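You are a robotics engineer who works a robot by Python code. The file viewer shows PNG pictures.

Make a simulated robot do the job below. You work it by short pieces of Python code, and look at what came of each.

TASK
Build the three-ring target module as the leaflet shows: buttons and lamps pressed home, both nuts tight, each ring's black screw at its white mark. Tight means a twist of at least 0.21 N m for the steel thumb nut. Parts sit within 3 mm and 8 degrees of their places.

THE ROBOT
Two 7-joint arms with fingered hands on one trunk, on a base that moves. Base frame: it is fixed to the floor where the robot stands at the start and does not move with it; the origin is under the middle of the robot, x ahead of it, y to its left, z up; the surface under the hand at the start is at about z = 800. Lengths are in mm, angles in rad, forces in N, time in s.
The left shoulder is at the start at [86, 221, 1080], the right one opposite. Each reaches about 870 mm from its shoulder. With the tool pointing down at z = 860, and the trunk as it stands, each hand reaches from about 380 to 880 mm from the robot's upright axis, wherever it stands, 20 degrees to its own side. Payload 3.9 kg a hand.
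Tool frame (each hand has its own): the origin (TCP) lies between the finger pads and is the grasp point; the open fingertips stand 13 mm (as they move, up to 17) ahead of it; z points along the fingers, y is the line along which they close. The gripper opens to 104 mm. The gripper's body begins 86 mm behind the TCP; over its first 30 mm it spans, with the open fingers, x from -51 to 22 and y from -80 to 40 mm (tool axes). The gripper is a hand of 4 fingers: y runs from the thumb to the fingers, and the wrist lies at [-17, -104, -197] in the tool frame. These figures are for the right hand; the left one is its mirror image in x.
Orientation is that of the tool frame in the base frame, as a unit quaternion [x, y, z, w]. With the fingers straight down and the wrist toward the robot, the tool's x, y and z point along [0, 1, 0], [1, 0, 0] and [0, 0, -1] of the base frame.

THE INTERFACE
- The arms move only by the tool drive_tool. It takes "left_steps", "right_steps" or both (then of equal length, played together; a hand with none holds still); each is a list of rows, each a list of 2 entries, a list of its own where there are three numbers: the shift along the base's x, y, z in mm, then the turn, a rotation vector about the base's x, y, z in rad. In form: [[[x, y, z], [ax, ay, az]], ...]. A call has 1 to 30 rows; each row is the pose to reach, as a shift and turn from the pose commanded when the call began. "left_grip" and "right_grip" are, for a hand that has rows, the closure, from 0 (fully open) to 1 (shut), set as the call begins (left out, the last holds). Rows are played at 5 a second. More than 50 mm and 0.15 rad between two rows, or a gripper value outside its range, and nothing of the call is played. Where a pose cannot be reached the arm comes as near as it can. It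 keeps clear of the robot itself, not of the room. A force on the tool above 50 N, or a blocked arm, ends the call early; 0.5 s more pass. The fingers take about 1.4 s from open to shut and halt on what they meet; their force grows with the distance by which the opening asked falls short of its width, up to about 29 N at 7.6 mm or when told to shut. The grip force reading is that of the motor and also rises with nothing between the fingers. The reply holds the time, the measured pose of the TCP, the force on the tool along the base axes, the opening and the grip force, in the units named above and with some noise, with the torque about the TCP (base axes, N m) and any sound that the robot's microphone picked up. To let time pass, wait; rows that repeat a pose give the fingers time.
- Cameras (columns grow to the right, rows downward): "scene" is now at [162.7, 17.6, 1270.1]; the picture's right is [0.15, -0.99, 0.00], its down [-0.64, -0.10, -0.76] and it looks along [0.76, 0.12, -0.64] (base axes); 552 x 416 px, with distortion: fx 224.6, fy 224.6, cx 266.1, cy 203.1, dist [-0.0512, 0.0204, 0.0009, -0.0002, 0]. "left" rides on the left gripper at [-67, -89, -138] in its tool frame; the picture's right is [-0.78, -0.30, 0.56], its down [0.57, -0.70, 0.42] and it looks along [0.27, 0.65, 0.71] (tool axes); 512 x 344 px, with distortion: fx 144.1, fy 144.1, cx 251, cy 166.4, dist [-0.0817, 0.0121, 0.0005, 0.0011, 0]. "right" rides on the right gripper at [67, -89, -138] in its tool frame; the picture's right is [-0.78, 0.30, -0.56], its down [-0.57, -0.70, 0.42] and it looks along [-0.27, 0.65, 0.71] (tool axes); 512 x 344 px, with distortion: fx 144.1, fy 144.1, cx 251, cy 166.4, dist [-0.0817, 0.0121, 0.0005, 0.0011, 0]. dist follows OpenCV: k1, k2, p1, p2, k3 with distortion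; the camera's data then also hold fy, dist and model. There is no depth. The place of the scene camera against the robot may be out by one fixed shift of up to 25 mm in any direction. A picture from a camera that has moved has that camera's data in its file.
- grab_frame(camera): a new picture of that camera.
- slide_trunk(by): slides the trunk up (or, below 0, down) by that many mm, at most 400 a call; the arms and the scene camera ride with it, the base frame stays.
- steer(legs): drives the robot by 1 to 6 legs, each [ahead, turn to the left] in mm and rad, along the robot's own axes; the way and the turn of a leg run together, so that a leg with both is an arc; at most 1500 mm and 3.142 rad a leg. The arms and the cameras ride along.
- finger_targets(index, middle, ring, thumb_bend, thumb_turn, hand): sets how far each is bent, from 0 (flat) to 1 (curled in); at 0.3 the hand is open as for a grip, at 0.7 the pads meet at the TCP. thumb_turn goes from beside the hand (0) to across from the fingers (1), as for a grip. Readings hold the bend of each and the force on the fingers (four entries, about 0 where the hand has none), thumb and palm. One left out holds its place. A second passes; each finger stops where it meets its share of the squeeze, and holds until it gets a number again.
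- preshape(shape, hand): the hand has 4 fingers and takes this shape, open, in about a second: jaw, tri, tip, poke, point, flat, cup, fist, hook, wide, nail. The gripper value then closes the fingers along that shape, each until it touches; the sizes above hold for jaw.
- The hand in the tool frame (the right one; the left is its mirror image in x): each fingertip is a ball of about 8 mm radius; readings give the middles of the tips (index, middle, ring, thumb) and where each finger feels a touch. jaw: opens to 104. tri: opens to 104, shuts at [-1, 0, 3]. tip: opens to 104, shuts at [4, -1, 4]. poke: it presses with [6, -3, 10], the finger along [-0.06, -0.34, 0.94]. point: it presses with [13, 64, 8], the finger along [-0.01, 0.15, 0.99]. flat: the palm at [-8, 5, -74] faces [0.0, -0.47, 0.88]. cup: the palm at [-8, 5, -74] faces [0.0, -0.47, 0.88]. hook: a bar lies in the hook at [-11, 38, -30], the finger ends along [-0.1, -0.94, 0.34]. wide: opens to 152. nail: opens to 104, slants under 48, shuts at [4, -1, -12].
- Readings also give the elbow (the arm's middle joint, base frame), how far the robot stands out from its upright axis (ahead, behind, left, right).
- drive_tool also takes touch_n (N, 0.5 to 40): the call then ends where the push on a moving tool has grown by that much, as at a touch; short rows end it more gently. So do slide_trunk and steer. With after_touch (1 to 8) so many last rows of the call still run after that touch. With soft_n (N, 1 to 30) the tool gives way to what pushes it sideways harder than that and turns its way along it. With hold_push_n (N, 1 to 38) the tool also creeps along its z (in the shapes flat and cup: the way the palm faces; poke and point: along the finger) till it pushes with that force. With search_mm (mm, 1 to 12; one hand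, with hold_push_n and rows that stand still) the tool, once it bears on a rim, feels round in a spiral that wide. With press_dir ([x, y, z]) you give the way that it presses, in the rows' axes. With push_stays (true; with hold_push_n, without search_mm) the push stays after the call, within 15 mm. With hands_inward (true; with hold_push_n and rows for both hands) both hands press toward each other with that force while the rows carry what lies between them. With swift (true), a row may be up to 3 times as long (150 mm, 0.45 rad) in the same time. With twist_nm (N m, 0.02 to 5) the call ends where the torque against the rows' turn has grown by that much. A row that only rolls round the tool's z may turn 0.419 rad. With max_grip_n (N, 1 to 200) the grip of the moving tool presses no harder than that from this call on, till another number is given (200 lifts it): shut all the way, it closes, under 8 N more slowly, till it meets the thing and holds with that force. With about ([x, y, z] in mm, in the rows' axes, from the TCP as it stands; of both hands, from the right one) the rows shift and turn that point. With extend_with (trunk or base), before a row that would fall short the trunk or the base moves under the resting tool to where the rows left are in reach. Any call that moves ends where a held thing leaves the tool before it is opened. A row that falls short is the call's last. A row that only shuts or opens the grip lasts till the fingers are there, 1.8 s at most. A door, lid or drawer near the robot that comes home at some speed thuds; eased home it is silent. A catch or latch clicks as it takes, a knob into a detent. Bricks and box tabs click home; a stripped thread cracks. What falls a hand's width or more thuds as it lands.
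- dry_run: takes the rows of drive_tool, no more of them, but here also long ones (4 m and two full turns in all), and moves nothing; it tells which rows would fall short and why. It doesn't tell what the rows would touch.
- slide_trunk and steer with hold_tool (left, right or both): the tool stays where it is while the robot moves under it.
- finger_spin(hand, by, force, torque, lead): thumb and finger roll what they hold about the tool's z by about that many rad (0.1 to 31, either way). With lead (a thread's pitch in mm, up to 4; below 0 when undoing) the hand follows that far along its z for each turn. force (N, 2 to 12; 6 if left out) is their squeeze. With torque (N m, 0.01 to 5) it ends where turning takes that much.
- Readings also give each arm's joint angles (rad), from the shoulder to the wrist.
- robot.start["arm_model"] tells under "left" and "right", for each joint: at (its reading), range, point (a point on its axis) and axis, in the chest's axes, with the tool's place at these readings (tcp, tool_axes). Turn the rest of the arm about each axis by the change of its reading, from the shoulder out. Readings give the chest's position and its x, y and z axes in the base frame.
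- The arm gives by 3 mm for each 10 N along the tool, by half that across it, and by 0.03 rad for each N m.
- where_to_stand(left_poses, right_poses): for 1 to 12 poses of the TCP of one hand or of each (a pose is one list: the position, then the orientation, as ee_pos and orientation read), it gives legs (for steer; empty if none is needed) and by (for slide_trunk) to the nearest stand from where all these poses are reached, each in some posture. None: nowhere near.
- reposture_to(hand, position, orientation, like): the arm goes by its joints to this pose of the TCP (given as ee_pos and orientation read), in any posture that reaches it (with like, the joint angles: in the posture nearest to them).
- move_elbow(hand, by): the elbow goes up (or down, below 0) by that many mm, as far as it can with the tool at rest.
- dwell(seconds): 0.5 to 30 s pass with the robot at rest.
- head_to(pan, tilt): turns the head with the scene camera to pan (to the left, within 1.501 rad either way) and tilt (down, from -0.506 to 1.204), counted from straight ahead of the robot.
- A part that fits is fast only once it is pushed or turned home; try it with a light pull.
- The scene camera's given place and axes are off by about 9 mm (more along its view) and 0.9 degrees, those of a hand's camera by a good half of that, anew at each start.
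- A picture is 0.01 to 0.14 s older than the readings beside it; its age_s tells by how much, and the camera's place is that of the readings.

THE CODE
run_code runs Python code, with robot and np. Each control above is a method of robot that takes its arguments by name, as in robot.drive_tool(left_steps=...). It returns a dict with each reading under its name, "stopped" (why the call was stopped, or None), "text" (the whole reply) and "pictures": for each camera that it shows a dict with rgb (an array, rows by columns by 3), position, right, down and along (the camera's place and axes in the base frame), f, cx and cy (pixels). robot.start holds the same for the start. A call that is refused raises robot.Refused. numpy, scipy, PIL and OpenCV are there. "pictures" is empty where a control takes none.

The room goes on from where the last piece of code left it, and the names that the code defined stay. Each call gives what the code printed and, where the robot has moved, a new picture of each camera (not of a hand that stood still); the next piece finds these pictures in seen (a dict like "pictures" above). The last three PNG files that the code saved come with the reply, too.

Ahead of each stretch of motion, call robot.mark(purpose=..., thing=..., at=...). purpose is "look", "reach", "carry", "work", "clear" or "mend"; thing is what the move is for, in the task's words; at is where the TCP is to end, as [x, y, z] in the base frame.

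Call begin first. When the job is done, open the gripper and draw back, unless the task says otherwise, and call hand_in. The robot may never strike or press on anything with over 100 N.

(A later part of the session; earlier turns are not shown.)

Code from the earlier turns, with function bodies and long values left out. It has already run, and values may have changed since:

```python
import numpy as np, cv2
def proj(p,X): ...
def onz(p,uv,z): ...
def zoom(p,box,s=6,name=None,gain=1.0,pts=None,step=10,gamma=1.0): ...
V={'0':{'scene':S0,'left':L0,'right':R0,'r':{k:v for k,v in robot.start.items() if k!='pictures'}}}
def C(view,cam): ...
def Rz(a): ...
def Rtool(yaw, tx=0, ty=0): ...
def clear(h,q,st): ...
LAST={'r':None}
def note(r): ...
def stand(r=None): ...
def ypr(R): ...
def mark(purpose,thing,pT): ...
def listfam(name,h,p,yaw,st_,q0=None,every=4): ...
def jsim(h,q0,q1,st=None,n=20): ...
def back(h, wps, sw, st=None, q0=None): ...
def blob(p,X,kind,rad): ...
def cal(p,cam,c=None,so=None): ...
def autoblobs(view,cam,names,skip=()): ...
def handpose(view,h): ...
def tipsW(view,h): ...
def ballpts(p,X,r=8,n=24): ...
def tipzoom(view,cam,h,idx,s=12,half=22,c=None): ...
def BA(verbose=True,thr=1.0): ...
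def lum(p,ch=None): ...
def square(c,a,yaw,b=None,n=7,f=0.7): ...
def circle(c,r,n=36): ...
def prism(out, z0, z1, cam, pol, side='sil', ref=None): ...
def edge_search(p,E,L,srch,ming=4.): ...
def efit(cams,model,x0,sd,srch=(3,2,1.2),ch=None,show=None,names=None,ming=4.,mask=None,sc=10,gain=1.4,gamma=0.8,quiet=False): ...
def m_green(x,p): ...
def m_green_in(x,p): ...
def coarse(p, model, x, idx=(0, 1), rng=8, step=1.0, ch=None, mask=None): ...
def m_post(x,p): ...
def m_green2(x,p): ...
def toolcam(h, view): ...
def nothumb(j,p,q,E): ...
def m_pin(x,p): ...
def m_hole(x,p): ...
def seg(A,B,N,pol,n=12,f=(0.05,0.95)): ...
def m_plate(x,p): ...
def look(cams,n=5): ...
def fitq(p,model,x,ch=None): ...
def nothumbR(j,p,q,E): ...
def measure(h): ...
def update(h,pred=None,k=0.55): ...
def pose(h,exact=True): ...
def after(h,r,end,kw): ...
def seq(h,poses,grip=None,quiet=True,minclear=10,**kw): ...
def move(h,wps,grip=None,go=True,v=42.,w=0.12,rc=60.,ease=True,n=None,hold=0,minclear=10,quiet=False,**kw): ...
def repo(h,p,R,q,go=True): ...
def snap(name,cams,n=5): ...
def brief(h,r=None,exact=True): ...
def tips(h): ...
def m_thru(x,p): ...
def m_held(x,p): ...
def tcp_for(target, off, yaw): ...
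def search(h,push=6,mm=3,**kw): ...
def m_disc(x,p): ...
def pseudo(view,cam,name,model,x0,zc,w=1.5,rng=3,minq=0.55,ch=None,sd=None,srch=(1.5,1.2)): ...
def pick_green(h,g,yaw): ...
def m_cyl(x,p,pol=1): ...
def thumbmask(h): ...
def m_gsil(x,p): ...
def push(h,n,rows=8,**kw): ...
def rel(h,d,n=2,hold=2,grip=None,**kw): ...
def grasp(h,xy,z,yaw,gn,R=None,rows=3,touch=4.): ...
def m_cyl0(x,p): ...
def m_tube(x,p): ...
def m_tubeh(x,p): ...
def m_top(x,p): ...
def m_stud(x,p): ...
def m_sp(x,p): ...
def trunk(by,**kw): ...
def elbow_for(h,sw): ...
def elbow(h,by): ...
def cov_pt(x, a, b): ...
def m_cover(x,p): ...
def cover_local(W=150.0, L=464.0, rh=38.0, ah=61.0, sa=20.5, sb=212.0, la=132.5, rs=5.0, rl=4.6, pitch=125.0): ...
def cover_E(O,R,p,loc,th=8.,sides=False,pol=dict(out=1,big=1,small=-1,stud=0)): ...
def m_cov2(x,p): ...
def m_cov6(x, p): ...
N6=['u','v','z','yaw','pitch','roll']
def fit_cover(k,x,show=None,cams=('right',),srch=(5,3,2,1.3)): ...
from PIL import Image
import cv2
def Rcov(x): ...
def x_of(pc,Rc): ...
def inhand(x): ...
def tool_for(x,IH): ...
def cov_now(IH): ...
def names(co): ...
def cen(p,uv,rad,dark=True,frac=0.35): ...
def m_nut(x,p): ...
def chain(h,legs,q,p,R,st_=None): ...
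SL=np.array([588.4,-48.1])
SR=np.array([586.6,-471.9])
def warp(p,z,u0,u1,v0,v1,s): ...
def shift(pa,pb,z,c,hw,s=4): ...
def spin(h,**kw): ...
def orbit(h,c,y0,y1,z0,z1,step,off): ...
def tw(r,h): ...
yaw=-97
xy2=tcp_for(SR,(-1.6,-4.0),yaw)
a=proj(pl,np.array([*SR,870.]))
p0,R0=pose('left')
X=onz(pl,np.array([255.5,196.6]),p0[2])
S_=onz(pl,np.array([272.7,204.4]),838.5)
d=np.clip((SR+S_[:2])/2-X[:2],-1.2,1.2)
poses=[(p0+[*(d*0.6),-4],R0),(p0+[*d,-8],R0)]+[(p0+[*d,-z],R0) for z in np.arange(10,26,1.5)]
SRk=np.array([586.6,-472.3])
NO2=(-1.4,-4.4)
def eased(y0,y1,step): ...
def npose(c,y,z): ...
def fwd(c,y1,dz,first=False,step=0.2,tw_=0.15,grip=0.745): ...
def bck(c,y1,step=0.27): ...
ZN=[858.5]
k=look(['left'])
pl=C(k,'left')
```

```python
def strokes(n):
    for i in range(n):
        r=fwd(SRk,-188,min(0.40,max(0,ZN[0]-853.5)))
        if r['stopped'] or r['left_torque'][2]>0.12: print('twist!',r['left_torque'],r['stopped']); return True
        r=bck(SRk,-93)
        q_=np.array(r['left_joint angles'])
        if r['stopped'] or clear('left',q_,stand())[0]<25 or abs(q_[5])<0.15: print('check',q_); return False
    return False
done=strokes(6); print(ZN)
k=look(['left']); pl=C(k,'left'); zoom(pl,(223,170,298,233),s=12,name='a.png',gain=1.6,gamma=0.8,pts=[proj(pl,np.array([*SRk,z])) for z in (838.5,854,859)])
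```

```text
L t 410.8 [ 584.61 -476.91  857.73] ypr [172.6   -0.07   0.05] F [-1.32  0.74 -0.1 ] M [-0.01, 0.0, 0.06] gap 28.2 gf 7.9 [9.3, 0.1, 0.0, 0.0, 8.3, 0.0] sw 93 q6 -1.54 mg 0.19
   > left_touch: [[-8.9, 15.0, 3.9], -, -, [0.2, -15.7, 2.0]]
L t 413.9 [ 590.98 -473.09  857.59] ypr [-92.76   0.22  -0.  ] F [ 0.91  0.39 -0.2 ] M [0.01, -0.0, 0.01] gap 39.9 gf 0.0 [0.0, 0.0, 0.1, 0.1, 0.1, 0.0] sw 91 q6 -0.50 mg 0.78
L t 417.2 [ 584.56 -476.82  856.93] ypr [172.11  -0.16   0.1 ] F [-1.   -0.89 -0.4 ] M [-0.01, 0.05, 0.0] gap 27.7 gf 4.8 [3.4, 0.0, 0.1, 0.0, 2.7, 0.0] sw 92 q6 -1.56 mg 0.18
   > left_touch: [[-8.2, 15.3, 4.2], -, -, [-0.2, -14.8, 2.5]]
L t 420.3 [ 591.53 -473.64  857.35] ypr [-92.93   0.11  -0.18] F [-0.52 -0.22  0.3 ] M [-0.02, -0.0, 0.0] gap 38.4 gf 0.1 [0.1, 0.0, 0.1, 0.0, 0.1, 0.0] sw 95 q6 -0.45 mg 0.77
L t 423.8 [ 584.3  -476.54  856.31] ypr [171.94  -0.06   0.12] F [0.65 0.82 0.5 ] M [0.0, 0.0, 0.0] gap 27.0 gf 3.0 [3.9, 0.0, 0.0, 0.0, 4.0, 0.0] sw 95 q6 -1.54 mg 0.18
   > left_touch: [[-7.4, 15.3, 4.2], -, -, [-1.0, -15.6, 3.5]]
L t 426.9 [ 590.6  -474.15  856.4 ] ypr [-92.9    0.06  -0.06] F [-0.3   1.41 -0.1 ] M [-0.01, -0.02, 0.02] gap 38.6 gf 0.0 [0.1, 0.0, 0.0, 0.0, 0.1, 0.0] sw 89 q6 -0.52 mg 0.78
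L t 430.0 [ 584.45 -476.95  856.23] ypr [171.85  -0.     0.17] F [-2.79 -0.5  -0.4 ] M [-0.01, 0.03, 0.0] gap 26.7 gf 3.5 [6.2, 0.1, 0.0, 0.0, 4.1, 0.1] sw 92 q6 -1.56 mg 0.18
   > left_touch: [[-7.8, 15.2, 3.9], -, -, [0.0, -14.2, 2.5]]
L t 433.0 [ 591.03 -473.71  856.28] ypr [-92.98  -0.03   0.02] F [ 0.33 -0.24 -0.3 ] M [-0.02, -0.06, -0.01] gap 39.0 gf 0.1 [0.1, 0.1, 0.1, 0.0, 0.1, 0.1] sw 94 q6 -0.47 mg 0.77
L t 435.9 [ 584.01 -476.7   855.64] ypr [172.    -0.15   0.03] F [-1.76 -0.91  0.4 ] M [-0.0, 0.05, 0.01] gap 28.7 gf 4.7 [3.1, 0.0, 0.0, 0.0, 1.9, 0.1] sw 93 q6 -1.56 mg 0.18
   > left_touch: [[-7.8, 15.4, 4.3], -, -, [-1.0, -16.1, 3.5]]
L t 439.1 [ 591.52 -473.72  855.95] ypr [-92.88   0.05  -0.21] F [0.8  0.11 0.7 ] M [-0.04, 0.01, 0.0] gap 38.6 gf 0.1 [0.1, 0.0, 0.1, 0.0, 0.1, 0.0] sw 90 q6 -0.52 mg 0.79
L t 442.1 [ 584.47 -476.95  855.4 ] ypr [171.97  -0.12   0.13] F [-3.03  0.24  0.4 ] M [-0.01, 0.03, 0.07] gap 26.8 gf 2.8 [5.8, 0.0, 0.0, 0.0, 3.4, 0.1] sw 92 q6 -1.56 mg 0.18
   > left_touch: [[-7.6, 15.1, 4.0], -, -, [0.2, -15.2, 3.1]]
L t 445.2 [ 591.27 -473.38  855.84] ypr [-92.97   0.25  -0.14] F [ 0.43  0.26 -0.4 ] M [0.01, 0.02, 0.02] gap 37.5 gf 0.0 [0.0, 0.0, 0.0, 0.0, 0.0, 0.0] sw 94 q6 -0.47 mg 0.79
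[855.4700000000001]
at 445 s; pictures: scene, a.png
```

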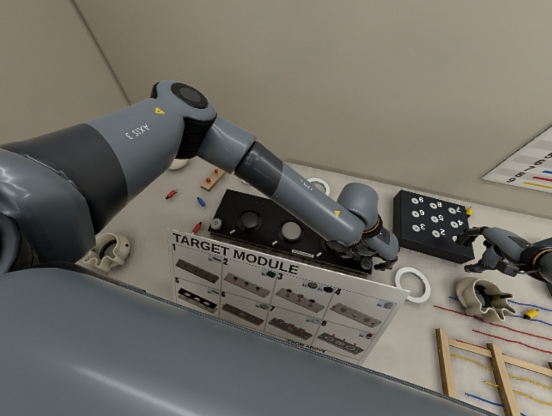

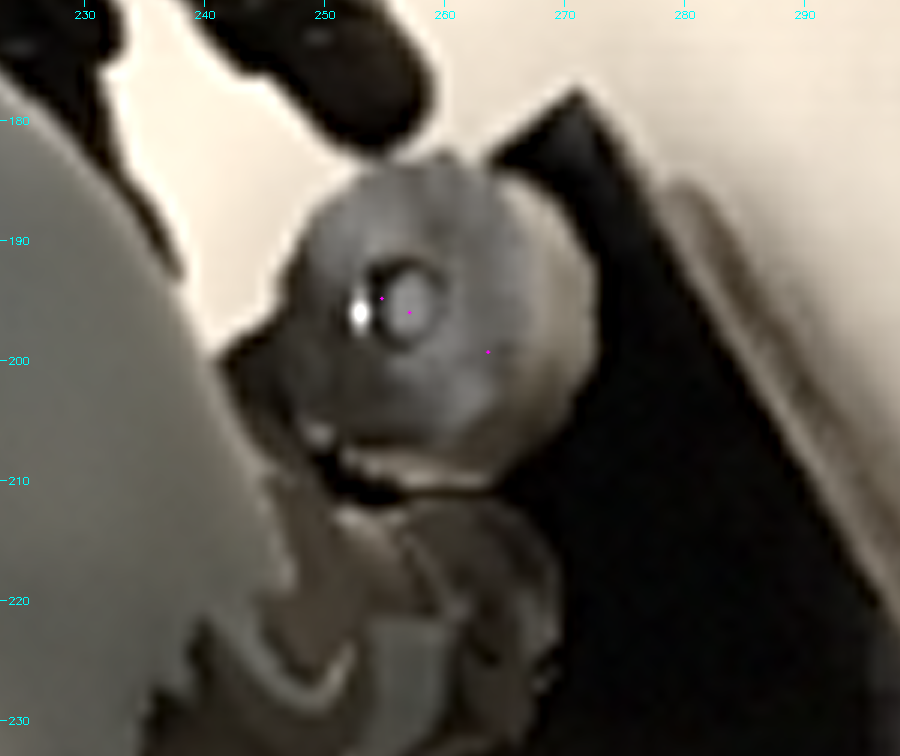

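```python
def strokes(n,g=0.775):
    for i in range(n):
        r=fwd(SRk,-188,min(0.40,max(0,ZN[0]-853.6)),grip=g)
        if r['stopped'] or r['left_torque'][2]>0.12: print('twist!',r['left_torque'],r['stopped']); return True
        r=bck(SRk,-93)
        q_=np.array(r['left_joint angles'])
        if r['stopped'] or clear('left',q_,stand())[0]<25 or abs(q_[5])<0.15: print('check',q_); return False
    return False
done=strokes(8); print(ZN)
k=look(['left']); pl=C(k,'left'); zoom(pl,(223,170,298,233),s=12,name='a.png',gain=1.6,gamma=0.8,pts=[proj(pl,np.array([*SRk,z])) for z in (838.5,854,859)])
```

```text
L t 448.1 [ 584.25 -477.05  854.84] ypr [171.99  -0.09   0.18] F [-2.88 -2.08  2.5 ] M [0.02, 0.0, 0.04] gap 25.4 gf 8.4 [8.5, 0.1, 0.0, 0.0, 7.4, 0.0] sw 94 q6 -1.54 mg 0.18
   > left_touch: [[-8.0, 13.6, 3.7], -, -, [-0.1, -16.0, 2.6]]
L t 451.2 [ 591.42 -473.94  856.06] ypr [-92.91  -0.07  -0.03] F [-0.5   0.09  0.2 ] M [-0.01, 0.03, 0.02] gap 38.4 gf 0.1 [0.0, 0.0, 0.0, 0.0, 0.1, 0.0] sw 90 q6 -0.51 mg 0.78
L t 454.5 [ 583.49 -476.55  854.57] ypr [171.9   -0.11   0.1 ] F [-1.11 -2.79  2.4 ] M [-0.02, 0.01, 0.01] gap 25.4 gf 8.7 [7.5, 0.0, 0.0, 0.0, 8.1, 0.0] sw 95 q6 -1.54 mg 0.19
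   > left_touch: [[-7.1, 13.9, 4.2], -, -, [-1.1, -15.9, 2.7]]
L t 458.1 [ 590.88 -473.42  854.32] ypr [-92.94   0.13  -0.21] F [ 0.71 -0.39  0.4 ] M [0.01, 0.03, -0.03] gap 38.7 gf 0.0 [0.0, 0.1, 0.0, 0.1, 0.0, 0.0] sw 96 q6 -0.45 mg 0.76
L t 461.4 [ 584.46 -477.09  854.09] ypr [171.79  -0.03   0.21] F [-3.71 -0.13  0.1 ] M [-0.02, 0.02, 0.03] gap 25.9 gf 8.9 [8.1, 0.0, 0.1, 0.0, 4.8, 0.1] sw 93 q6 -1.56 mg 0.18
   > left_touch: [[-7.2, 15.1, 4.8], -, -, [-1.8, -15.1, 1.9]]
L t 464.4 [ 591.15 -472.68  854.34] ypr [-92.99   0.02  -0.11] F [ 0.33  0.3  -0.4 ] M [0.01, -0.0, -0.02] gap 38.7 gf 0.0 [0.0, 0.0, 0.1, 0.0, 0.0, 0.0] sw 90 q6 -0.51 mg 0.78
L t 467.5 [ 584.4  -476.61  853.58] ypr [172.06  -0.03   0.1 ] F [-3.45 -2.71 -0.1 ] M [-0.03, 0.04, 0.03] gap 25.4 gf 6.4 [5.1, 0.0, 0.0, 0.0, 1.9, 0.1] sw 92 q6 -1.56 mg 0.18
   > left_touch: [[-8.7, 15.4, 4.3], -, -, [0.2, -15.2, 1.9]]
L t 471.4 [ 591.07 -474.23  853.75] ypr [-93.09   0.14  -0.11] F [ 0.69 -0.71  0.2 ] M [0.01, -0.02, -0.01] gap 37.1 gf 0.0 [0.0, 0.0, 0.0, 0.0, 0.1, 0.0] sw 91 q6 -0.51 mg 0.79
L t 474.5 [ 585.15 -477.04  853.6 ] ypr [172.09  -0.12  -0.1 ] F [-1.95 -0.3  -0.7 ] M [0.02, 0.0, 0.03] gap 22.6 gf 0.0 [2.0, 0.0, 0.1, 0.0, 0.2, 0.0] sw 92 q6 -1.57 mg 0.16
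   > left_touch: [[-9.0, 16.6, 5.8], -, -, -]
L t 477.4 [ 591.15 -473.66  853.72] ypr [-92.92   0.02   0.06] F [-0.15 -0.37 -0.5 ] M [0.01, 0.02, -0.01] gap 37.0 gf 0.0 [0.1, 0.1, 0.1, 0.1, 0.0, 0.0] sw 93 q6 -0.48 mg 0.78
L t 480.5 [ 584.53 -476.3   853.76] ypr [171.96   0.    -0.11] F [-1.49 -1.56 -0.6 ] M [0.02, -0.04, 0.04] gap 21.3 gf 0.2 [1.5, 0.0, 0.0, 0.1, 0.8, 0.0] sw 94 q6 -1.55 mg 0.18
   > left_touch: [[-7.7, 14.4, 5.1], -, -, [-0.4, -15.1, 2.9]]
L t 483.8 [ 591.14 -474.15  853.03] ypr [-92.92   0.04  -0.08] F [ 0.04  0.09 -0.1 ] M [-0.04, -0.03, -0.03] gap 40.6 gf 0.2 [0.1, 0.0, 0.0, 0.0, 0.0, 0.0] sw 87 q6 -0.54 mg 0.79
L t 487.3 [ 584.42 -476.57  853.57] ypr [171.96  -0.01   0.09] F [-0.2  -1.32  0.5 ] M [0.04, 0.02, 0.0] gap 21.1 gf 0.4 [0.9, 0.0, 0.0, 0.1, 1.0, 0.1] sw 94 q6 -1.55 mg 0.19
   > left_touch: [[-7.8, 15.4, 4.2], -, -, [-1.0, -16.0, 3.0]]
L t 490.6 [ 591.35 -473.61  853.33] ypr [-93.02  -0.05  -0.01] F [ 0.76 -0.52 -0.6 ] M [-0.04, -0.01, -0.02] gap 36.5 gf 0.1 [0.0, 0.0, 0.1, 0.0, 0.0, 0.0] sw 90 q6 -0.50 mg 0.78
L t 493.7 [ 584.43 -476.38  854.08] ypr [172.01   0.05   0.18] F [-0.45 -0.04  0.5 ] M [-0.01, 0.04, 0.05] gap 23.2 gf 3.1 [3.9, 0.0, 0.0, 0.0, 3.7, 0.0] sw 93 q6 -1.55 mg 0.19
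   > left_touch: [[-7.6, 13.4, 4.6], -, -, [-0.5, -16.8, 3.0]]
L t 497.2 [ 590.94 -474.13  853.64] ypr [-92.93   0.04  -0.08] F [-0.45 -0.04 -0.3 ] M [-0.01, 0.0, 0.0] gap 38.6 gf 0.1 [0.0, 0.0, 0.0, 0.0, 0.0, 0.0] sw 95 q6 -0.45 mg 0.77
[853.6]
at 497 s; pictures: scene, a.png
```

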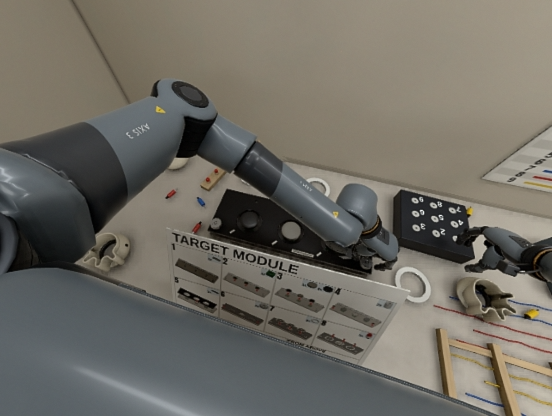

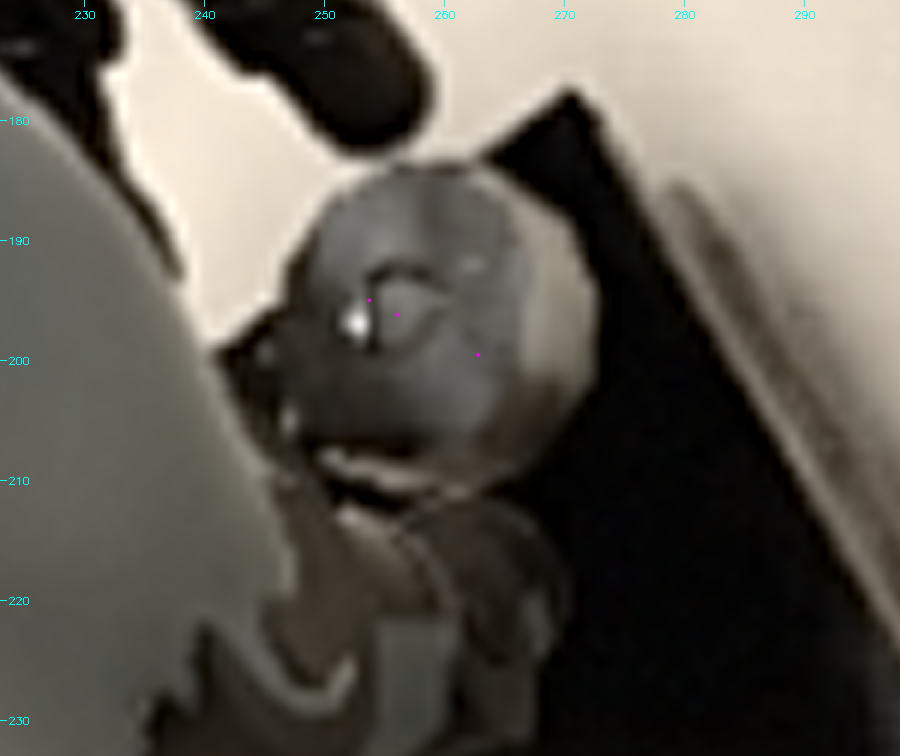

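```python
p0,R0=pose('left'); y0=ypr(R0)[0]
P=[(p0,R0)]*2+[npose(SRk,y,853.4) for y in eased(y0,-188,0.125)]
r=seq('left',P,grip=1.0,max_grip_n=200,twist_nm=0.30); tw(r,'left')
```

```text
L t 501.5 [ 583.39 -477.41  853.13] ypr [172.2   -0.15   0.16] F [-3.03 -0.3   0.2 ] M [-0.02, 0.03, 0.16] gap 23.2 gf 29.8 [27.9, 0.1, 0.0, 0.0, 25.5, 0.1] sw 94 q6 -1.55 mg 0.18
   > left_touch: [[-8.4, 13.9, 3.9], -, -, [-1.9, -17.0, 1.6]]
torque [-0.03  0.02  0.16] mean F None | stopped: None []
at 501 s; pictures: scene, left
```

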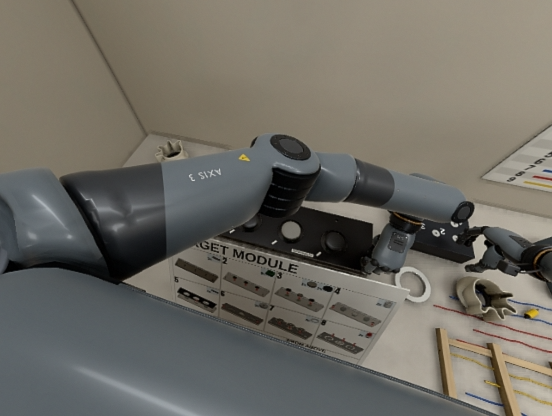

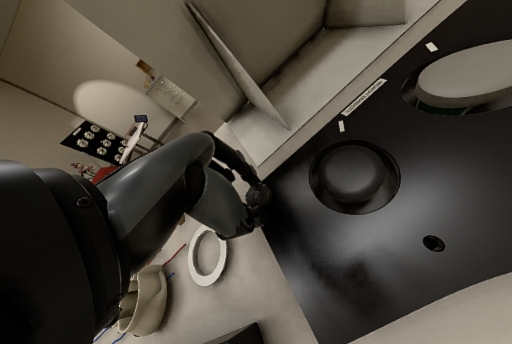

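```python
ZN[0]=853.5
r=bck(SRk,-105)
p0,R0=pose('left'); y0=ypr(R0)[0]
P=[(p0,R0)]*2+[npose(SRk,y,853.4) for y in eased(y0,-180,0.07)]
r=seq('left',P,grip=1.0,max_grip_n=200,twist_nm=0.32); tw(r,'left')
```

```text
L t 504.4 [ 591.5  -474.41  853.77] ypr [-105.24   -0.05   -0.15] F [-0.26  0.97 -0.8 ] M [-0.01, 0.03, 0.01] gap 39.1 gf 0.1 [0.0, 0.0, 0.1, 0.0, 0.0, 0.0] sw 95 q6 -0.52 mg 0.75
L t 511.0 [ 585.69 -483.04  854.04] ypr [-169.     -0.14    0.72] F [ 0.06 -6.05  0.1 ] M [-0.02, -0.05, 0.22] gap 21.2 gf 29.1 [28.0, 0.0, 0.0, 0.0, 26.5, 0.0] sw 89 q6 -1.36 mg 0.34
   > left_touch: [[-8.6, 13.8, 4.1], -, -, [-3.3, -16.1, 1.7]]
   > stopped in row 20 (left hand): the torque grew by the amount asked; the commanded pose is now the measured one
torque [ 0.   -0.05  0.22] mean F None | stopped: stopped in row 20 (left hand): the torque grew by the amount asked; the commanded pose is now the measured one ['stopped in row 20 (left hand): the torque grew by the amount asked; the commanded pose is now the measured one']
at 511 s; pictures: scene, left
```

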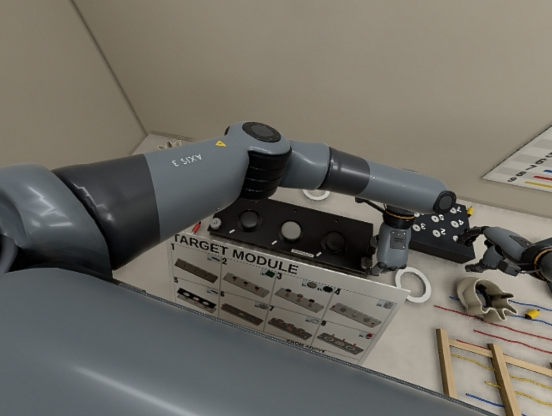

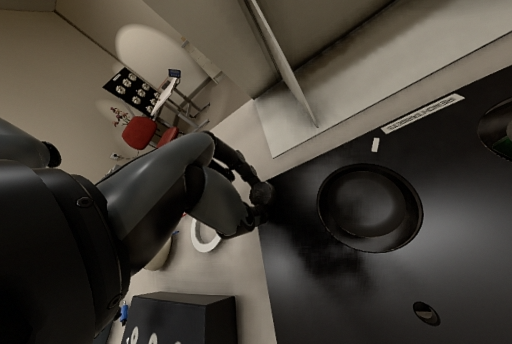

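```python
p0,R0=pose('left'); y0=ypr(R0)[0]
P=[]
for i,t in enumerate(np.linspace(0,1,8)[1:]):
    y=y0-13*t; pn,Rn=npose(SRk,y,853.7); P.append((pn+(p0-npose(SRk,y0,853.7)[0])*(1-0.6*t),Rn))
r=seq('left',P,twist_nm=0.14); tw(r,'left')
T_=[]
for i in range(1):
    r=note(robot.dwell(seconds=0.5)); print(r['left_torque'],r.get('left_mean force'))
```

```text
L t 513.0 [ 578.23 -486.39  852.29] ypr [-175.21   -0.25    0.45] F [-7.46 -5.2  -2.6 ] M [-0.05, -0.04, 0.07] gap 16.3 gf 28.5 [17.9, 0.1, 0.0, 0.0, 0.0, 0.0] sw 89 q6 -1.43 mg 0.27
   > left_touch: [[-4.4, -0.4, -0.8], -, -, -]
   > stopped in row 4 (left hand): the torque grew by the amount asked; the commanded pose is now the measured one
torque [-0.03 -0.06  0.07] mean F None | stopped: stopped in row 4 (left hand): the torque grew by the amount asked; the commanded pose is now the measured one ['stopped in row 4 (left hand): the torque grew by the amount asked; the commanded pose is now the measured one']
[-0.03, 0.03, 0.03] [-6.87, -10.05, -1.59]
at 514 s; pictures: scene, left
```

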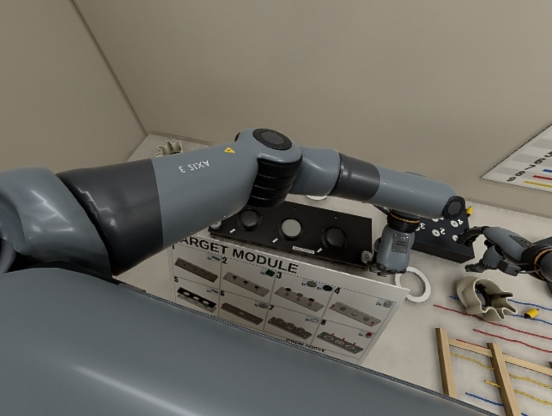

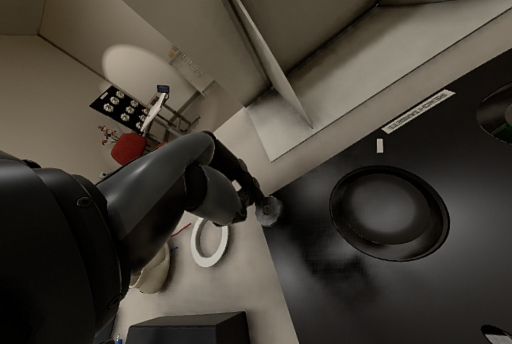

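```python
mark('clear','thumb nut',[600,-470,915])
p0,R0=pose('left'); y0=ypr(R0)[0]
P=[(p0+[0,0,1],R0),(p0+[1,1,5],Rtool(y0+2)),(p0+[2,2,20],Rtool(y0+8)),(p0+[6,5,42],Rtool(y0+16)),(p0+[13,10,58],Rtool(y0+24)),(p0+[22,16,64],Rtool(y0+32))]
r=seq('left',P,grip=1-55/104,quiet=False)
k=look(['scene','left','right']); pl=C(k,'left'); ps=C(k,'scene'); pr=C(k,'right')
x0=np.array([627.3,-260,838.8,-0.24,0,0])
res=efit([pl],m_cov6,x0,[4,4,2,1,1,0.5],srch=(4,3,2,1.3),names=N6,show='a.png')
res=efit([pr],m_cov6,x0,[4,4,2,1,1,0.5],srch=(4,3,2,1.3),names=N6)
a=proj(pr,np.array([*SR,846.])); print(a)
a=proj(pl,np.array([*SR,846.])); zoom(pl,(int(a[0])-30,int(a[1])-25,int(a[0])+30,int(a[1])+25),s=13,name='b.png',gain=1.8,gamma=0.7,pts=[proj(pl,np.array([SR[0]+15*np.cos(t),SR[1]+15*np.sin(t),z])) for t in np.linspace(0,6.28,20) for z in (839,853)])
```

```text
sim left 6 rows: ik err 0.0 min clear leaf/wall/table [ 83. 196. 119.] swivel [89. 89. 89. 89. 89. 90. 90.] margin 0.27 q end [1.31, 0.25, -1.43, 1.43, 1.94, -1.1, -1.24]
L t 515.8 [ 605.87 -465.25  918.35] ypr [-143.28    0.2    -0.33] F [-0.24 -0.87 -0.6 ] M [0.0, 0.0, 0.02] gap 56.2 gf 0.0 [0.1, 0.1, 0.0, 0.0, 0.1, 0.0] sw 89 q6 -1.12 mg 0.65
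fit u=624.6(0.5), v=-260.0(0.6), z=839.0(1.3), yaw=1.9(0.2), pitch=-0.8(0.8), roll=-0.0(0.4) | n,mad [(16, 0.2)]
fit u=627.9(3.6), v=-258.7(2.3), z=838.3(2.0), yaw=0.6(1.0), pitch=-0.6(1.4), roll=0.0(0.5) | n,mad [(3, 0.03)]
[-17.47 136.38]
at 516 s; pictures: scene, left, a.png, b.png
```

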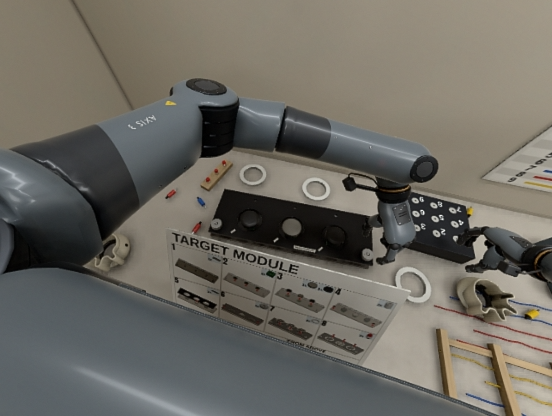

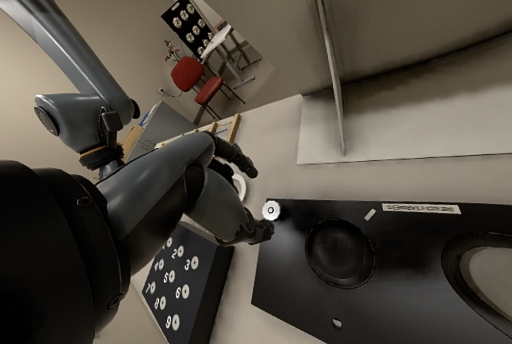

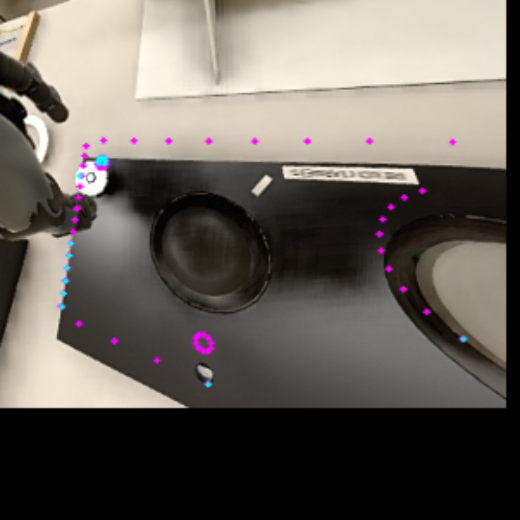

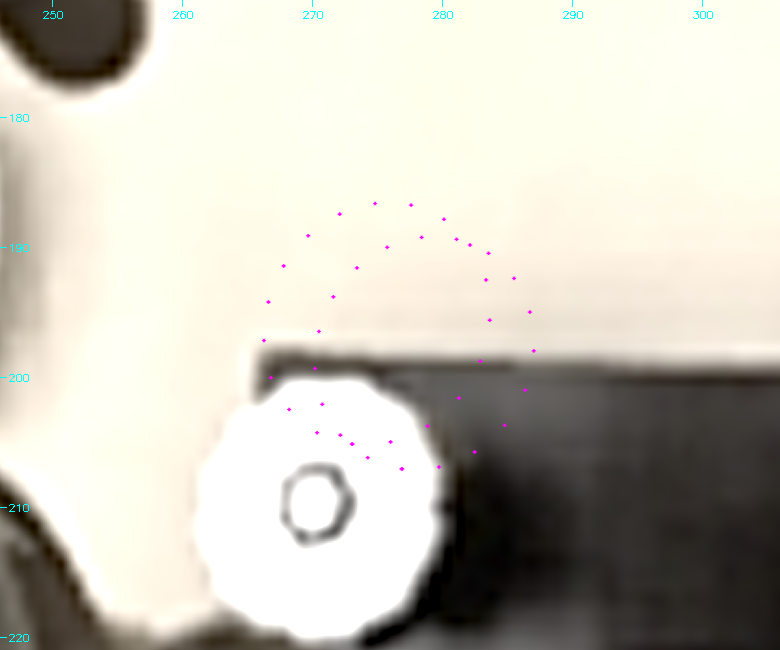

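```python
X=onz(pl,np.array([270.3,209.7]),853.2); print('right nut',X)
a=proj(ps,np.array([*SL,853.])); 
zoom(ps,(190,175,390,285),s=6,name='c.png',gain=1.6,gamma=0.8,step=20)
yw=np.degrees(np.arctan2(X[0]-SL[0],-(X[1]-SL[1]))); mid=(X[:2]+SL)/2+39.8*np.array([np.cos(np.radians(yw)),np.sin(np.radians(yw))])
x0=np.array([*mid,838.8,yw,0,0]); print(x0)
def fitmod(cams,x0,show=None,srch=(5,3,2,1.3)):
    return efit(cams,m_cov6,x0,[5,5,0.7,1.5,0.3,0.15],srch=srch,names=N6,show=show,gain=1.8,gamma=0.7)
xs=fitmod([ps],x0); xl=fitmod([pl],x0); xm=fitmod([pl,ps],xl,show='a.png')
```

```text
right nut [ 609.08 -475.15  853.2 ]
[ 638.49 -259.7   838.8     2.77    0.      0.  ]
fit u=636.8(0.5), v=-260.0(0.3), z=838.2(0.5), yaw=3.1(0.1), pitch=0.6(0.4), roll=-0.0(0.1) | n,mad [(73, 0.15)]
fit u=637.7(0.2), v=-259.8(0.2), z=839.0(0.5), yaw=3.1(0.1), pitch=0.1(0.2), roll=-0.0(0.1) | n,mad [(39, 0.15)]
fit u=637.3(0.2), v=-259.9(0.2), z=838.0(0.3), yaw=3.1(0.1), pitch=0.6(0.3), roll=-0.1(0.1) | n,mad [(41, 0.15), (75, 0.2)]
at 516 s; pictures: c.png, a.png
```

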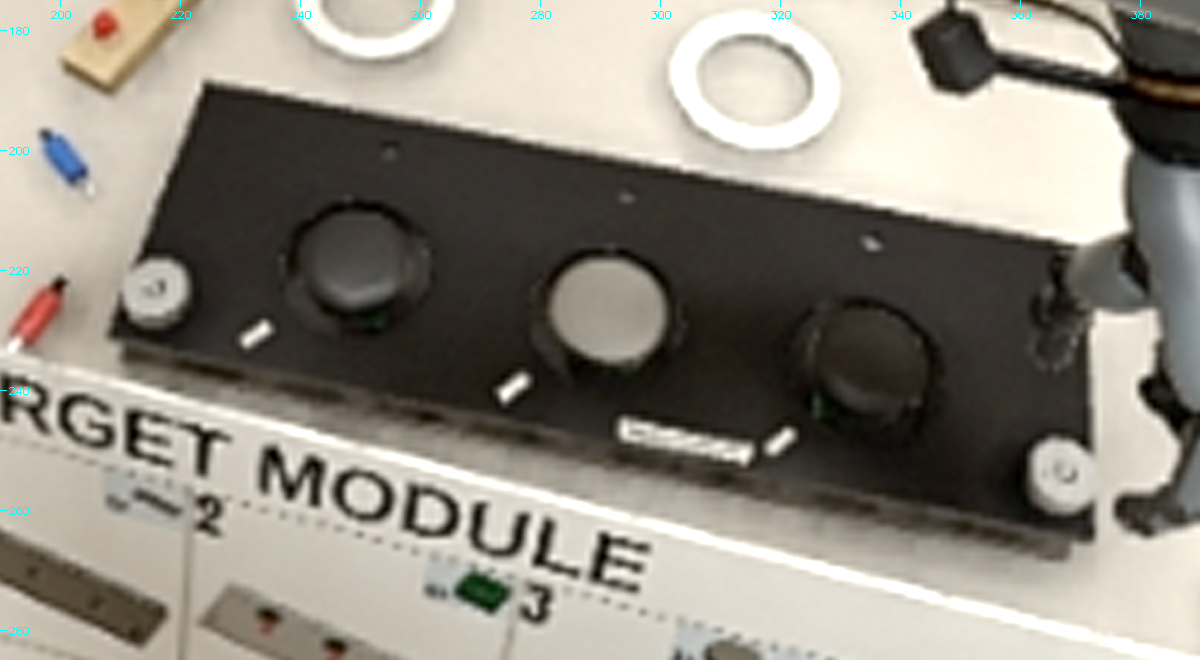

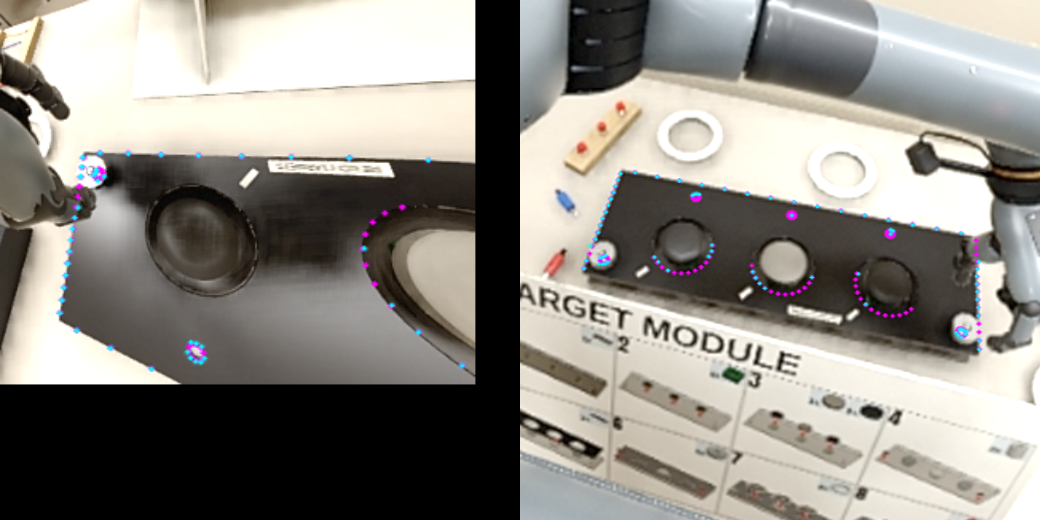

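```python
MOD=np.array([637.5,-259.8,839.0,3.1,0,0])
def modpt(a,b,M=None):
    M=MOD if M is None else M
    return M[:2]+Rz(np.radians(M[3]))[:2,:2]@np.array([a,b])
WR={'wr1':(821,-84),'wr2':(823,-310),'wr3':(573,-610)}
def views_of(X,dmax,cams=('left','right'),keys=None):
    out=[]
    for key in (keys or V):
        for c_ in cams:
            if c_ in V[key]:
                p_=C(key,c_); d=np.array(X)-p_['position']
                if d@p_['along']>0.3*np.linalg.norm(d):
                    a=proj(p_,np.array(X,float)); H_,W_=p_['rgb'].shape[:2]
                    if 25<a[0]<W_-25 and 20<a[1]<H_-20 and np.linalg.norm(d)<dmax: out.append((key,c_,round(np.linalg.norm(d)),round(np.degrees(np.arcsin(-d[2]/np.linalg.norm(d))))))
    return out
def rect(p,X,half,n=300,gain=1.2,gamma=1.0):
    d=np.array(X,float)-p['position']; d/=np.linalg.norm(d); e1=np.cross(d,[0,0,1.]); e1/=np.linalg.norm(e1); e2=np.cross(d,e1)
    g=np.linspace(-half,half,n); A,B=np.meshgrid(g,g); P=np.array(X)+A[...,None]*e1+B[...,None]*e2
    uv=proj(p,P.reshape(-1,3)).reshape(n,n,2).astype(np.float32)
    im=cv2.remap(np.asarray(p['rgb'],np.float32),uv[...,0],uv[...,1],cv2.INTER_CUBIC)
    return (np.clip(im*gain/255,0,1)**gamma*255).astype(np.uint8)
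def sheet(X,L_,half,name,cols=4,n=300,**kw):
    tiles=[]
    for x in L_:
        t=np.ascontiguousarray(rect(C(x[0],x[1]),X,half,n,**kw)); cv2.putText(t,'%s%s %s'%(x[0],x[1][0],x[2:]),(3,15),0,0.5,(0,255,255),1); tiles.append(t)
    while len(tiles)%cols: tiles.append(np.zeros((n,n,3),np.uint8))
    Image.fromarray(np.vstack([np.hstack(tiles[i:i+cols]) for i in range(0,len(tiles),cols)])).save(name)
for nm,xy in WR.items():
    L_=sorted(views_of((*xy,806),330),key=lambda x:x[2]); print(nm,L_)
    sheet((*xy,806),L_[:12],62,nm+'.png')
```

```text
wr1 [('59', 'left', 261, 45), ('12', 'left', 302, 31), ('52', 'right', 303, 39), ('51', 'right', 307, 38), ('11', 'left', 310, 34), ('29', 'left', 312, 35), ('50', 'right', 318, 40), ('10', 'left', 329, 39)]
wr2 [('34', 'right', 254, 34), ('33', 'right', 268, 39), ('25', 'right', 303, 48), ('29', 'right', 303, 48), ('32', 'right', 303, 48), ('52', 'right', 304, 39), ('20', 'right', 305, 30), ('51', 'right', 306, 38), ('17', 'right', 308, 28), ('19', 'right', 313, 33), ('50', 'right', 317, 40), ('16', 'right', 318, 31)]
wr3 [('61', 'right', 234, 83), ('63', 'right', 234, 83), ('68', 'right', 234, 83), ('39', 'right', 244, 72), ('47', 'right', 260, 84), ('48', 'right', 260, 84), ('67', 'left', 291, 39), ('66', 'left', 293, 40), ('65', 'left', 295, 40), ('64', 'left', 297, 39), ('49', 'right', 302, 59), ('54', 'right', 304, 85), ('56', 'right', 304, 85), ('63', 'left', 311, 43), ('45', 'right', 312, 29), ('46', 'right', 321, 32)]
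at 516 s; pictures: wr1.png, wr2.png, wr3.png
```

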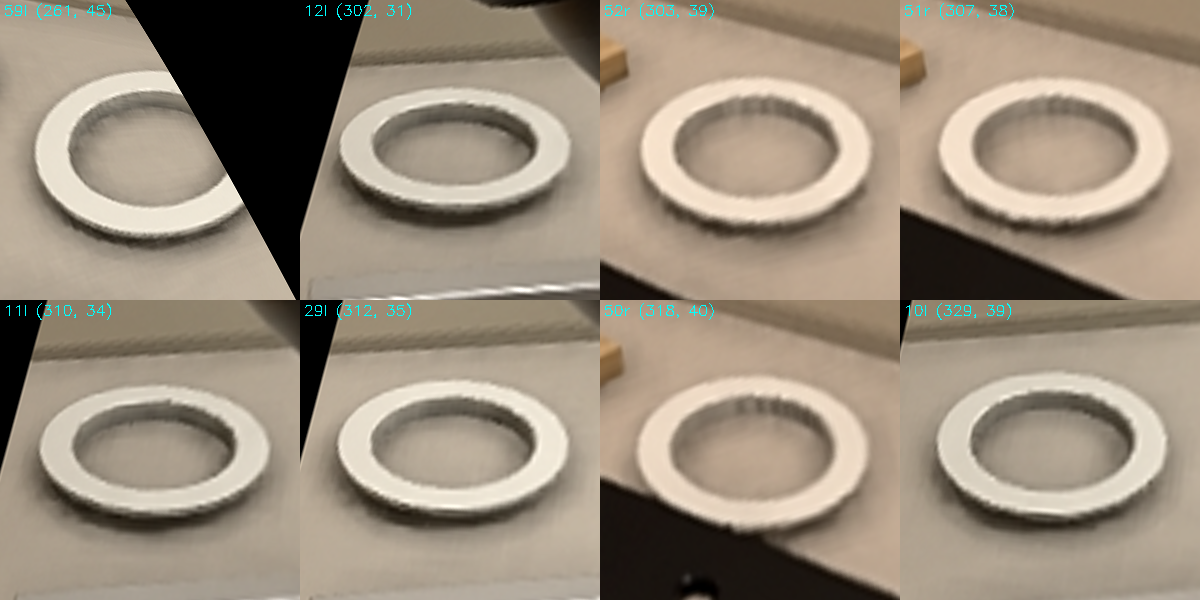

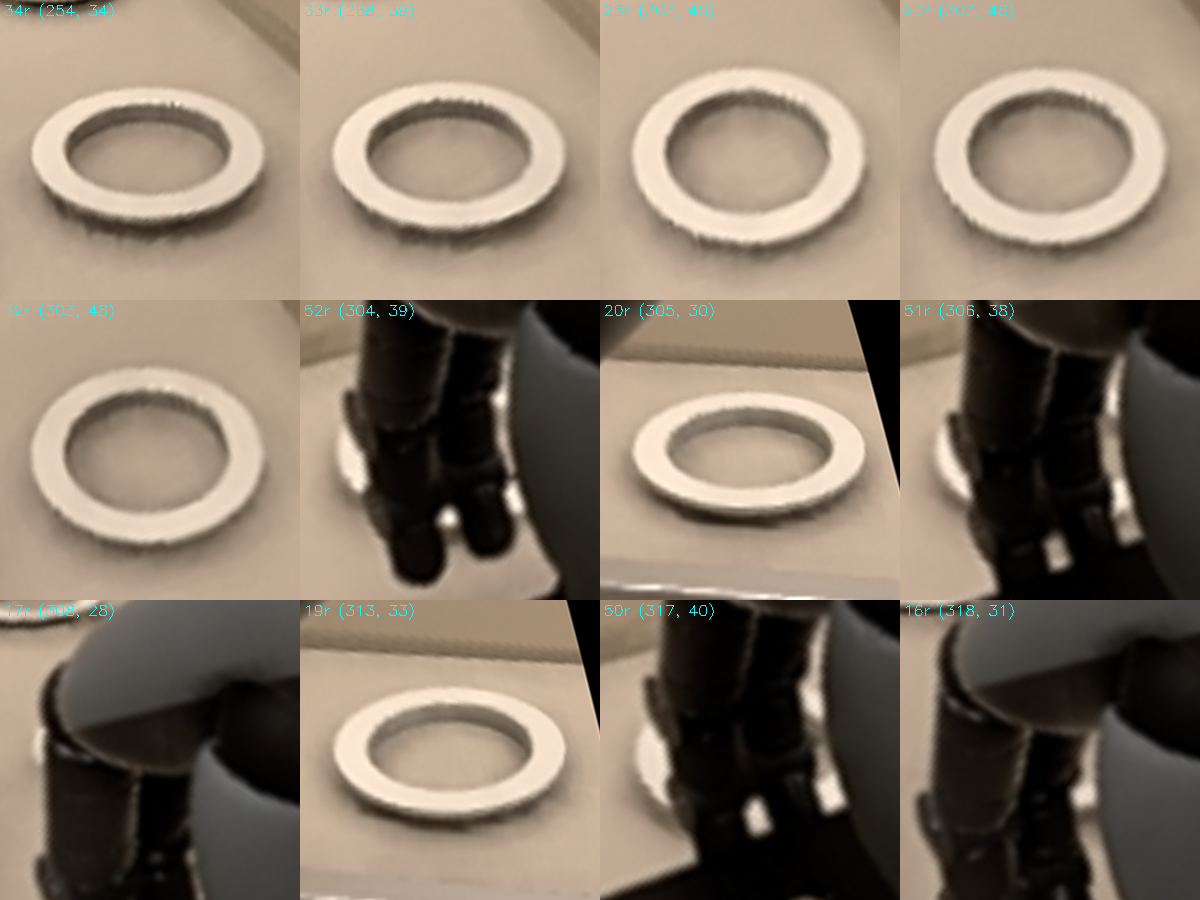

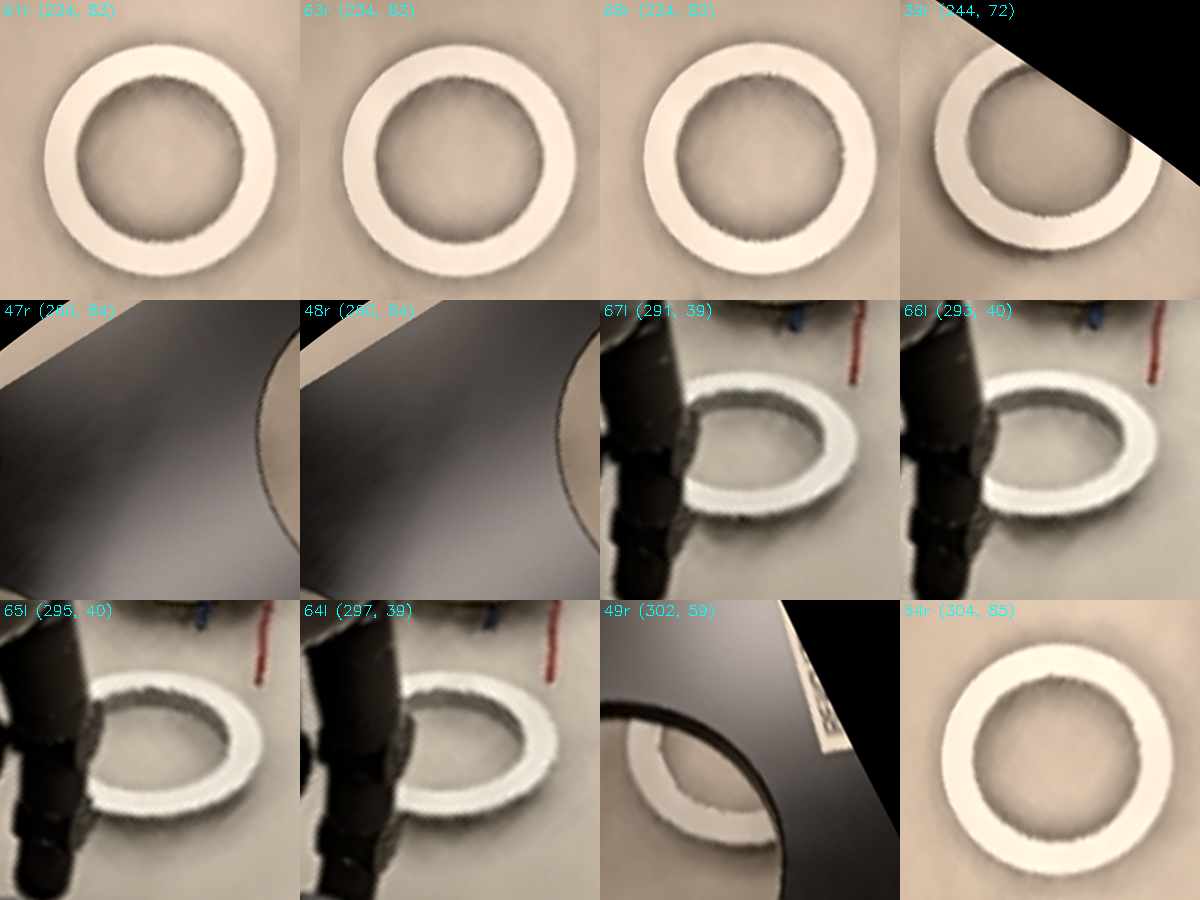

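```python
def m_wr(x,p):
    u,v,z1,r,ri=x[:5]
    return np.vstack([prism(circle((u,v),r,48),z1,z1,p,-1,'top'),prism(circle((u,v),ri,36),z1,z1,p,1,'top')])
NW=['u','v','z1','r','ri']
w2=efit([C(k_,'right') for k_ in ('34','33','25','20','19')]+[ps],m_wr,[823,-310,809,48,34],[4,4,4,2,2],names=NW,srch=(4,2.5,1.3))
w1=efit([C(k_,'left') for k_ in ('12','29','10')]+[C('52','right'),ps],m_wr,[821,-84,809,48,34],[4,4,4,2,2],names=NW,srch=(4,2.5,1.3))
w3=efit([C(k_,'right') for k_ in ('68','54','39')]+[C('67','left'),ps],m_wr,[575,-607,809,48,34],[4,4,4,2,2],names=NW,srch=(4,2.5,1.3))
ql=np.array(LAST['r']['left_joint angles']); p0,R0=pose('left')
HM=modpt(0,0); HL=modpt(0,125); HR=modpt(0,-125); print(HL,HM,HR)
for yp in (-75,-90):
    print(yp)
    chain('left',[[((760,-340,900),-100),((*w2[:2],870),yp),((*w2[:2],813),yp)],[((*w2[:2],885),yp),((*HM,885),-90),((*HM,852),-90)],[((*HM,885),-90),((*w1[:2],880),yp),((*w1[:2],813),yp)],[((*w1[:2],885),yp),((*HL,885),-90),((*HL,852),-90)]],ql,p0,R0)
qr=np.array(LAST['r']['right_joint angles']); pr0,Rr0=pose('right')
for ye in (55,70):
    chain('right',[[((*w3[:2],880),10),((*w3[:2],813),10)],[((*w3[:2],885),10),((650,-480,890),40),((*HR,885),ye),((*HR,852),ye)]],qr,pr0,Rr0)
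```

```text
fit u=822.3(0.1), v=-310.4(0.1), z1=809.4(0.1), r=47.1(0.1), ri=33.9(0.1) | n,mad [(84, 0.23), (84, 0.2), (84, 0.25), (84, 0.3), (84, 0.28), (84, 0.08)]
fit u=823.0(0.2), v=-85.8(0.1), z1=810.1(0.1), r=47.2(0.1), ri=34.0(0.1) | n,mad [(84, 0.25), (84, 0.22), (84, 0.49), (84, 0.22), (83, 0.13)]
fit u=576.1(0.1), v=-613.9(0.1), z1=810.3(0.1), r=47.1(0.1), ri=34.1(0.1) | n,mad [(84, 0.1), (72, 0.62), (50, 0.48), (63, 0.14), (77, 0.14)]
[ 630.74 -134.98] [ 637.5 -259.8] [ 644.26 -384.62]
-75
sim left 13 rows: ik err 0.0 min clear leaf/wall/table [90. 55. 80.] swivel [90. 92. 93. 95. 98. 99. 98. 98.] margin 0.69 q end [1.11, 0.48, -1.49, 1.12, 1.79, -0.57, -0.69]
sim left 9 rows: ik err 0.0 min clear leaf/wall/table [94. 55. 99.] swivel [ 99. 101. 102. 103. 104. 105. 105. 105. 105. 105.] margin 0.47 q end [1.16, 0.99, -1.75, 2.02, 1.37, -0.4, -0.34]
sim left 11 rows: ik err 0.0 min clear leaf/wall/table [91. 54. 80.] swivel [105. 108. 109. 110. 110. 110. 109. 109. 109. 109. 108. 108.] margin 0.45 q end [0.99, 0.87, -1.38, 1.14, 2.16, -0.75, -1.25]
sim left 9 rows: ik err 0.0 min clear leaf/wall/table [ 88.  54. 100.] swivel [109. 109. 110. 111. 112. 112. 113. 113. 113. 113.] margin 0.42 q end [1.06, 1.3, -1.67, 2.06, 1.83, -0.47, -0.95]
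-90
sim left 12 rows: ik err 0.0 min clear leaf/wall/table [81. 51. 80.] swivel [90. 91. 93. 95. 95. 94. 94.] margin 0.69 q end [1.1, 0.36, -1.34, 0.87, 1.94, -0.83, -1.16]
sim left 9 rows: ik err 0.0 min clear leaf/wall/table [91. 51. 99.] swivel [ 94.  96.  98. 100. 102. 103. 104. 104. 104. 104.] margin 0.47 q end [1.14, 1.0, -1.73, 2.02, 1.37, -0.41, -0.35]
sim left 11 rows: ik err 0.1 min clear leaf/wall/table [91. 50. 80.] swivel [104. 107. 108. 108. 108. 108. 107. 107. 107. 107. 108. 108.] margin 0.45 q end [1.01, 0.75, -1.33, 0.91, 2.2, -1.01, -1.55]
sim left 9 rows: ik err 0.0 min clear leaf/wall/table [ 88.  50. 100.] swivel [107. 107. 108. 109. 111. 112. 113. 113. 114. 114.] margin 0.42 q end [1.06, 1.3, -1.67, 2.06, 1.83, -0.47, -0.95]
sim right 6 rows: ik err 0.0 min clear leaf/wall/table [ 83. 214.  80.] swivel [124. 124. 124. 123. 123. 123. 123.] margin 0.33 q end [0.42, 1.6, -1.56, 2.03, -0.59, -0.43, 2.05]
sim right 11 rows: ik err 0.0 min clear leaf/wall/table [ 48. 213. 100.] swivel [123. 122. 119. 115. 112. 109. 108. 106. 105. 104. 103. 103.] margin 0.25 q end [1.06, 1.14, -1.87, 2.06, 0.25, -0.37, 1.01]
sim right 6 rows: ik err 0.0 min clear leaf/wall/table [ 83. 214.  80.] swivel [124. 124. 124. 123. 123. 123. 123.] margin 0.33 q end [0.42, 1.6, -1.56, 2.03, -0.59, -0.43, 2.05]
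sim right 13 rows: ik err 0.0 min clear leaf/wall/table [ 49. 212. 100.] swivel [123. 119. 112. 109. 111. 115. 114. 114.] margin 0.25 q end [1.28, 1.09, -2.08, 2.01, 0.44, -0.14, 0.75]
at 516 s; pictures: none, as the robot has not moved
```

```python
yaw=-80
xy=tcp_for(w2,(-1.0,0.3),yaw)
mark('reach','white ring',[*xy,813.5])
r=note(robot.preshape(shape='tri',hand='left')); update('left',pose('left')); print(tips('left'))
r=move('left',[((760,-340,900),Rtool(-98)),((*xy,872),Rtool(yaw)),((*xy,842),Rtool(yaw))],rc=40)
k=look(['scene','left']); pl=C(k,'left'); print(tips('left'))
x_=efit([pl],m_wr,w2,[4,4,0.5,0.3,0.3],names=NW,srch=(4,2.5,1.3),show='a.png')
```

```text
[[-11.9, 56.7, 2.6], [10.9, 54.8, 4.7], [29.1, -6.7, -54.0], [0.0, -59.9, 0.9]]
sim left 12 rows: ik err 0.0 min clear leaf/wall/table [102.  59. 109.] swivel [90. 91. 93. 95. 97. 98. 97.] margin 0.69 q end [1.15, 0.52, -1.45, 1.16, 1.84, -0.66, -0.77]
L t 519.7 [ 822.95 -311.45  841.84] ypr [-79.9    0.03  -0.  ] F [0.59 0.41 0.5 ] M [0.01, 0.03, 0.04] gap 97.0 gf 0.0 [0.0, 0.0, 0.0, 0.1, 0.0, 0.1] sw 98 q6 -0.65 mg 0.91
[[-12.2, 58.8, 3.3], [10.1, 59.2, 3.9], [29.1, -6.7, -54.0], [0.3, -61.0, 0.7]]
fit u=822.0(0.3), v=-310.9(0.2), z1=809.5(0.5), r=47.1(0.2), ri=34.2(0.2) | n,mad [(60, 0.17)]
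at 521 s; pictures: scene, left, a.png
```

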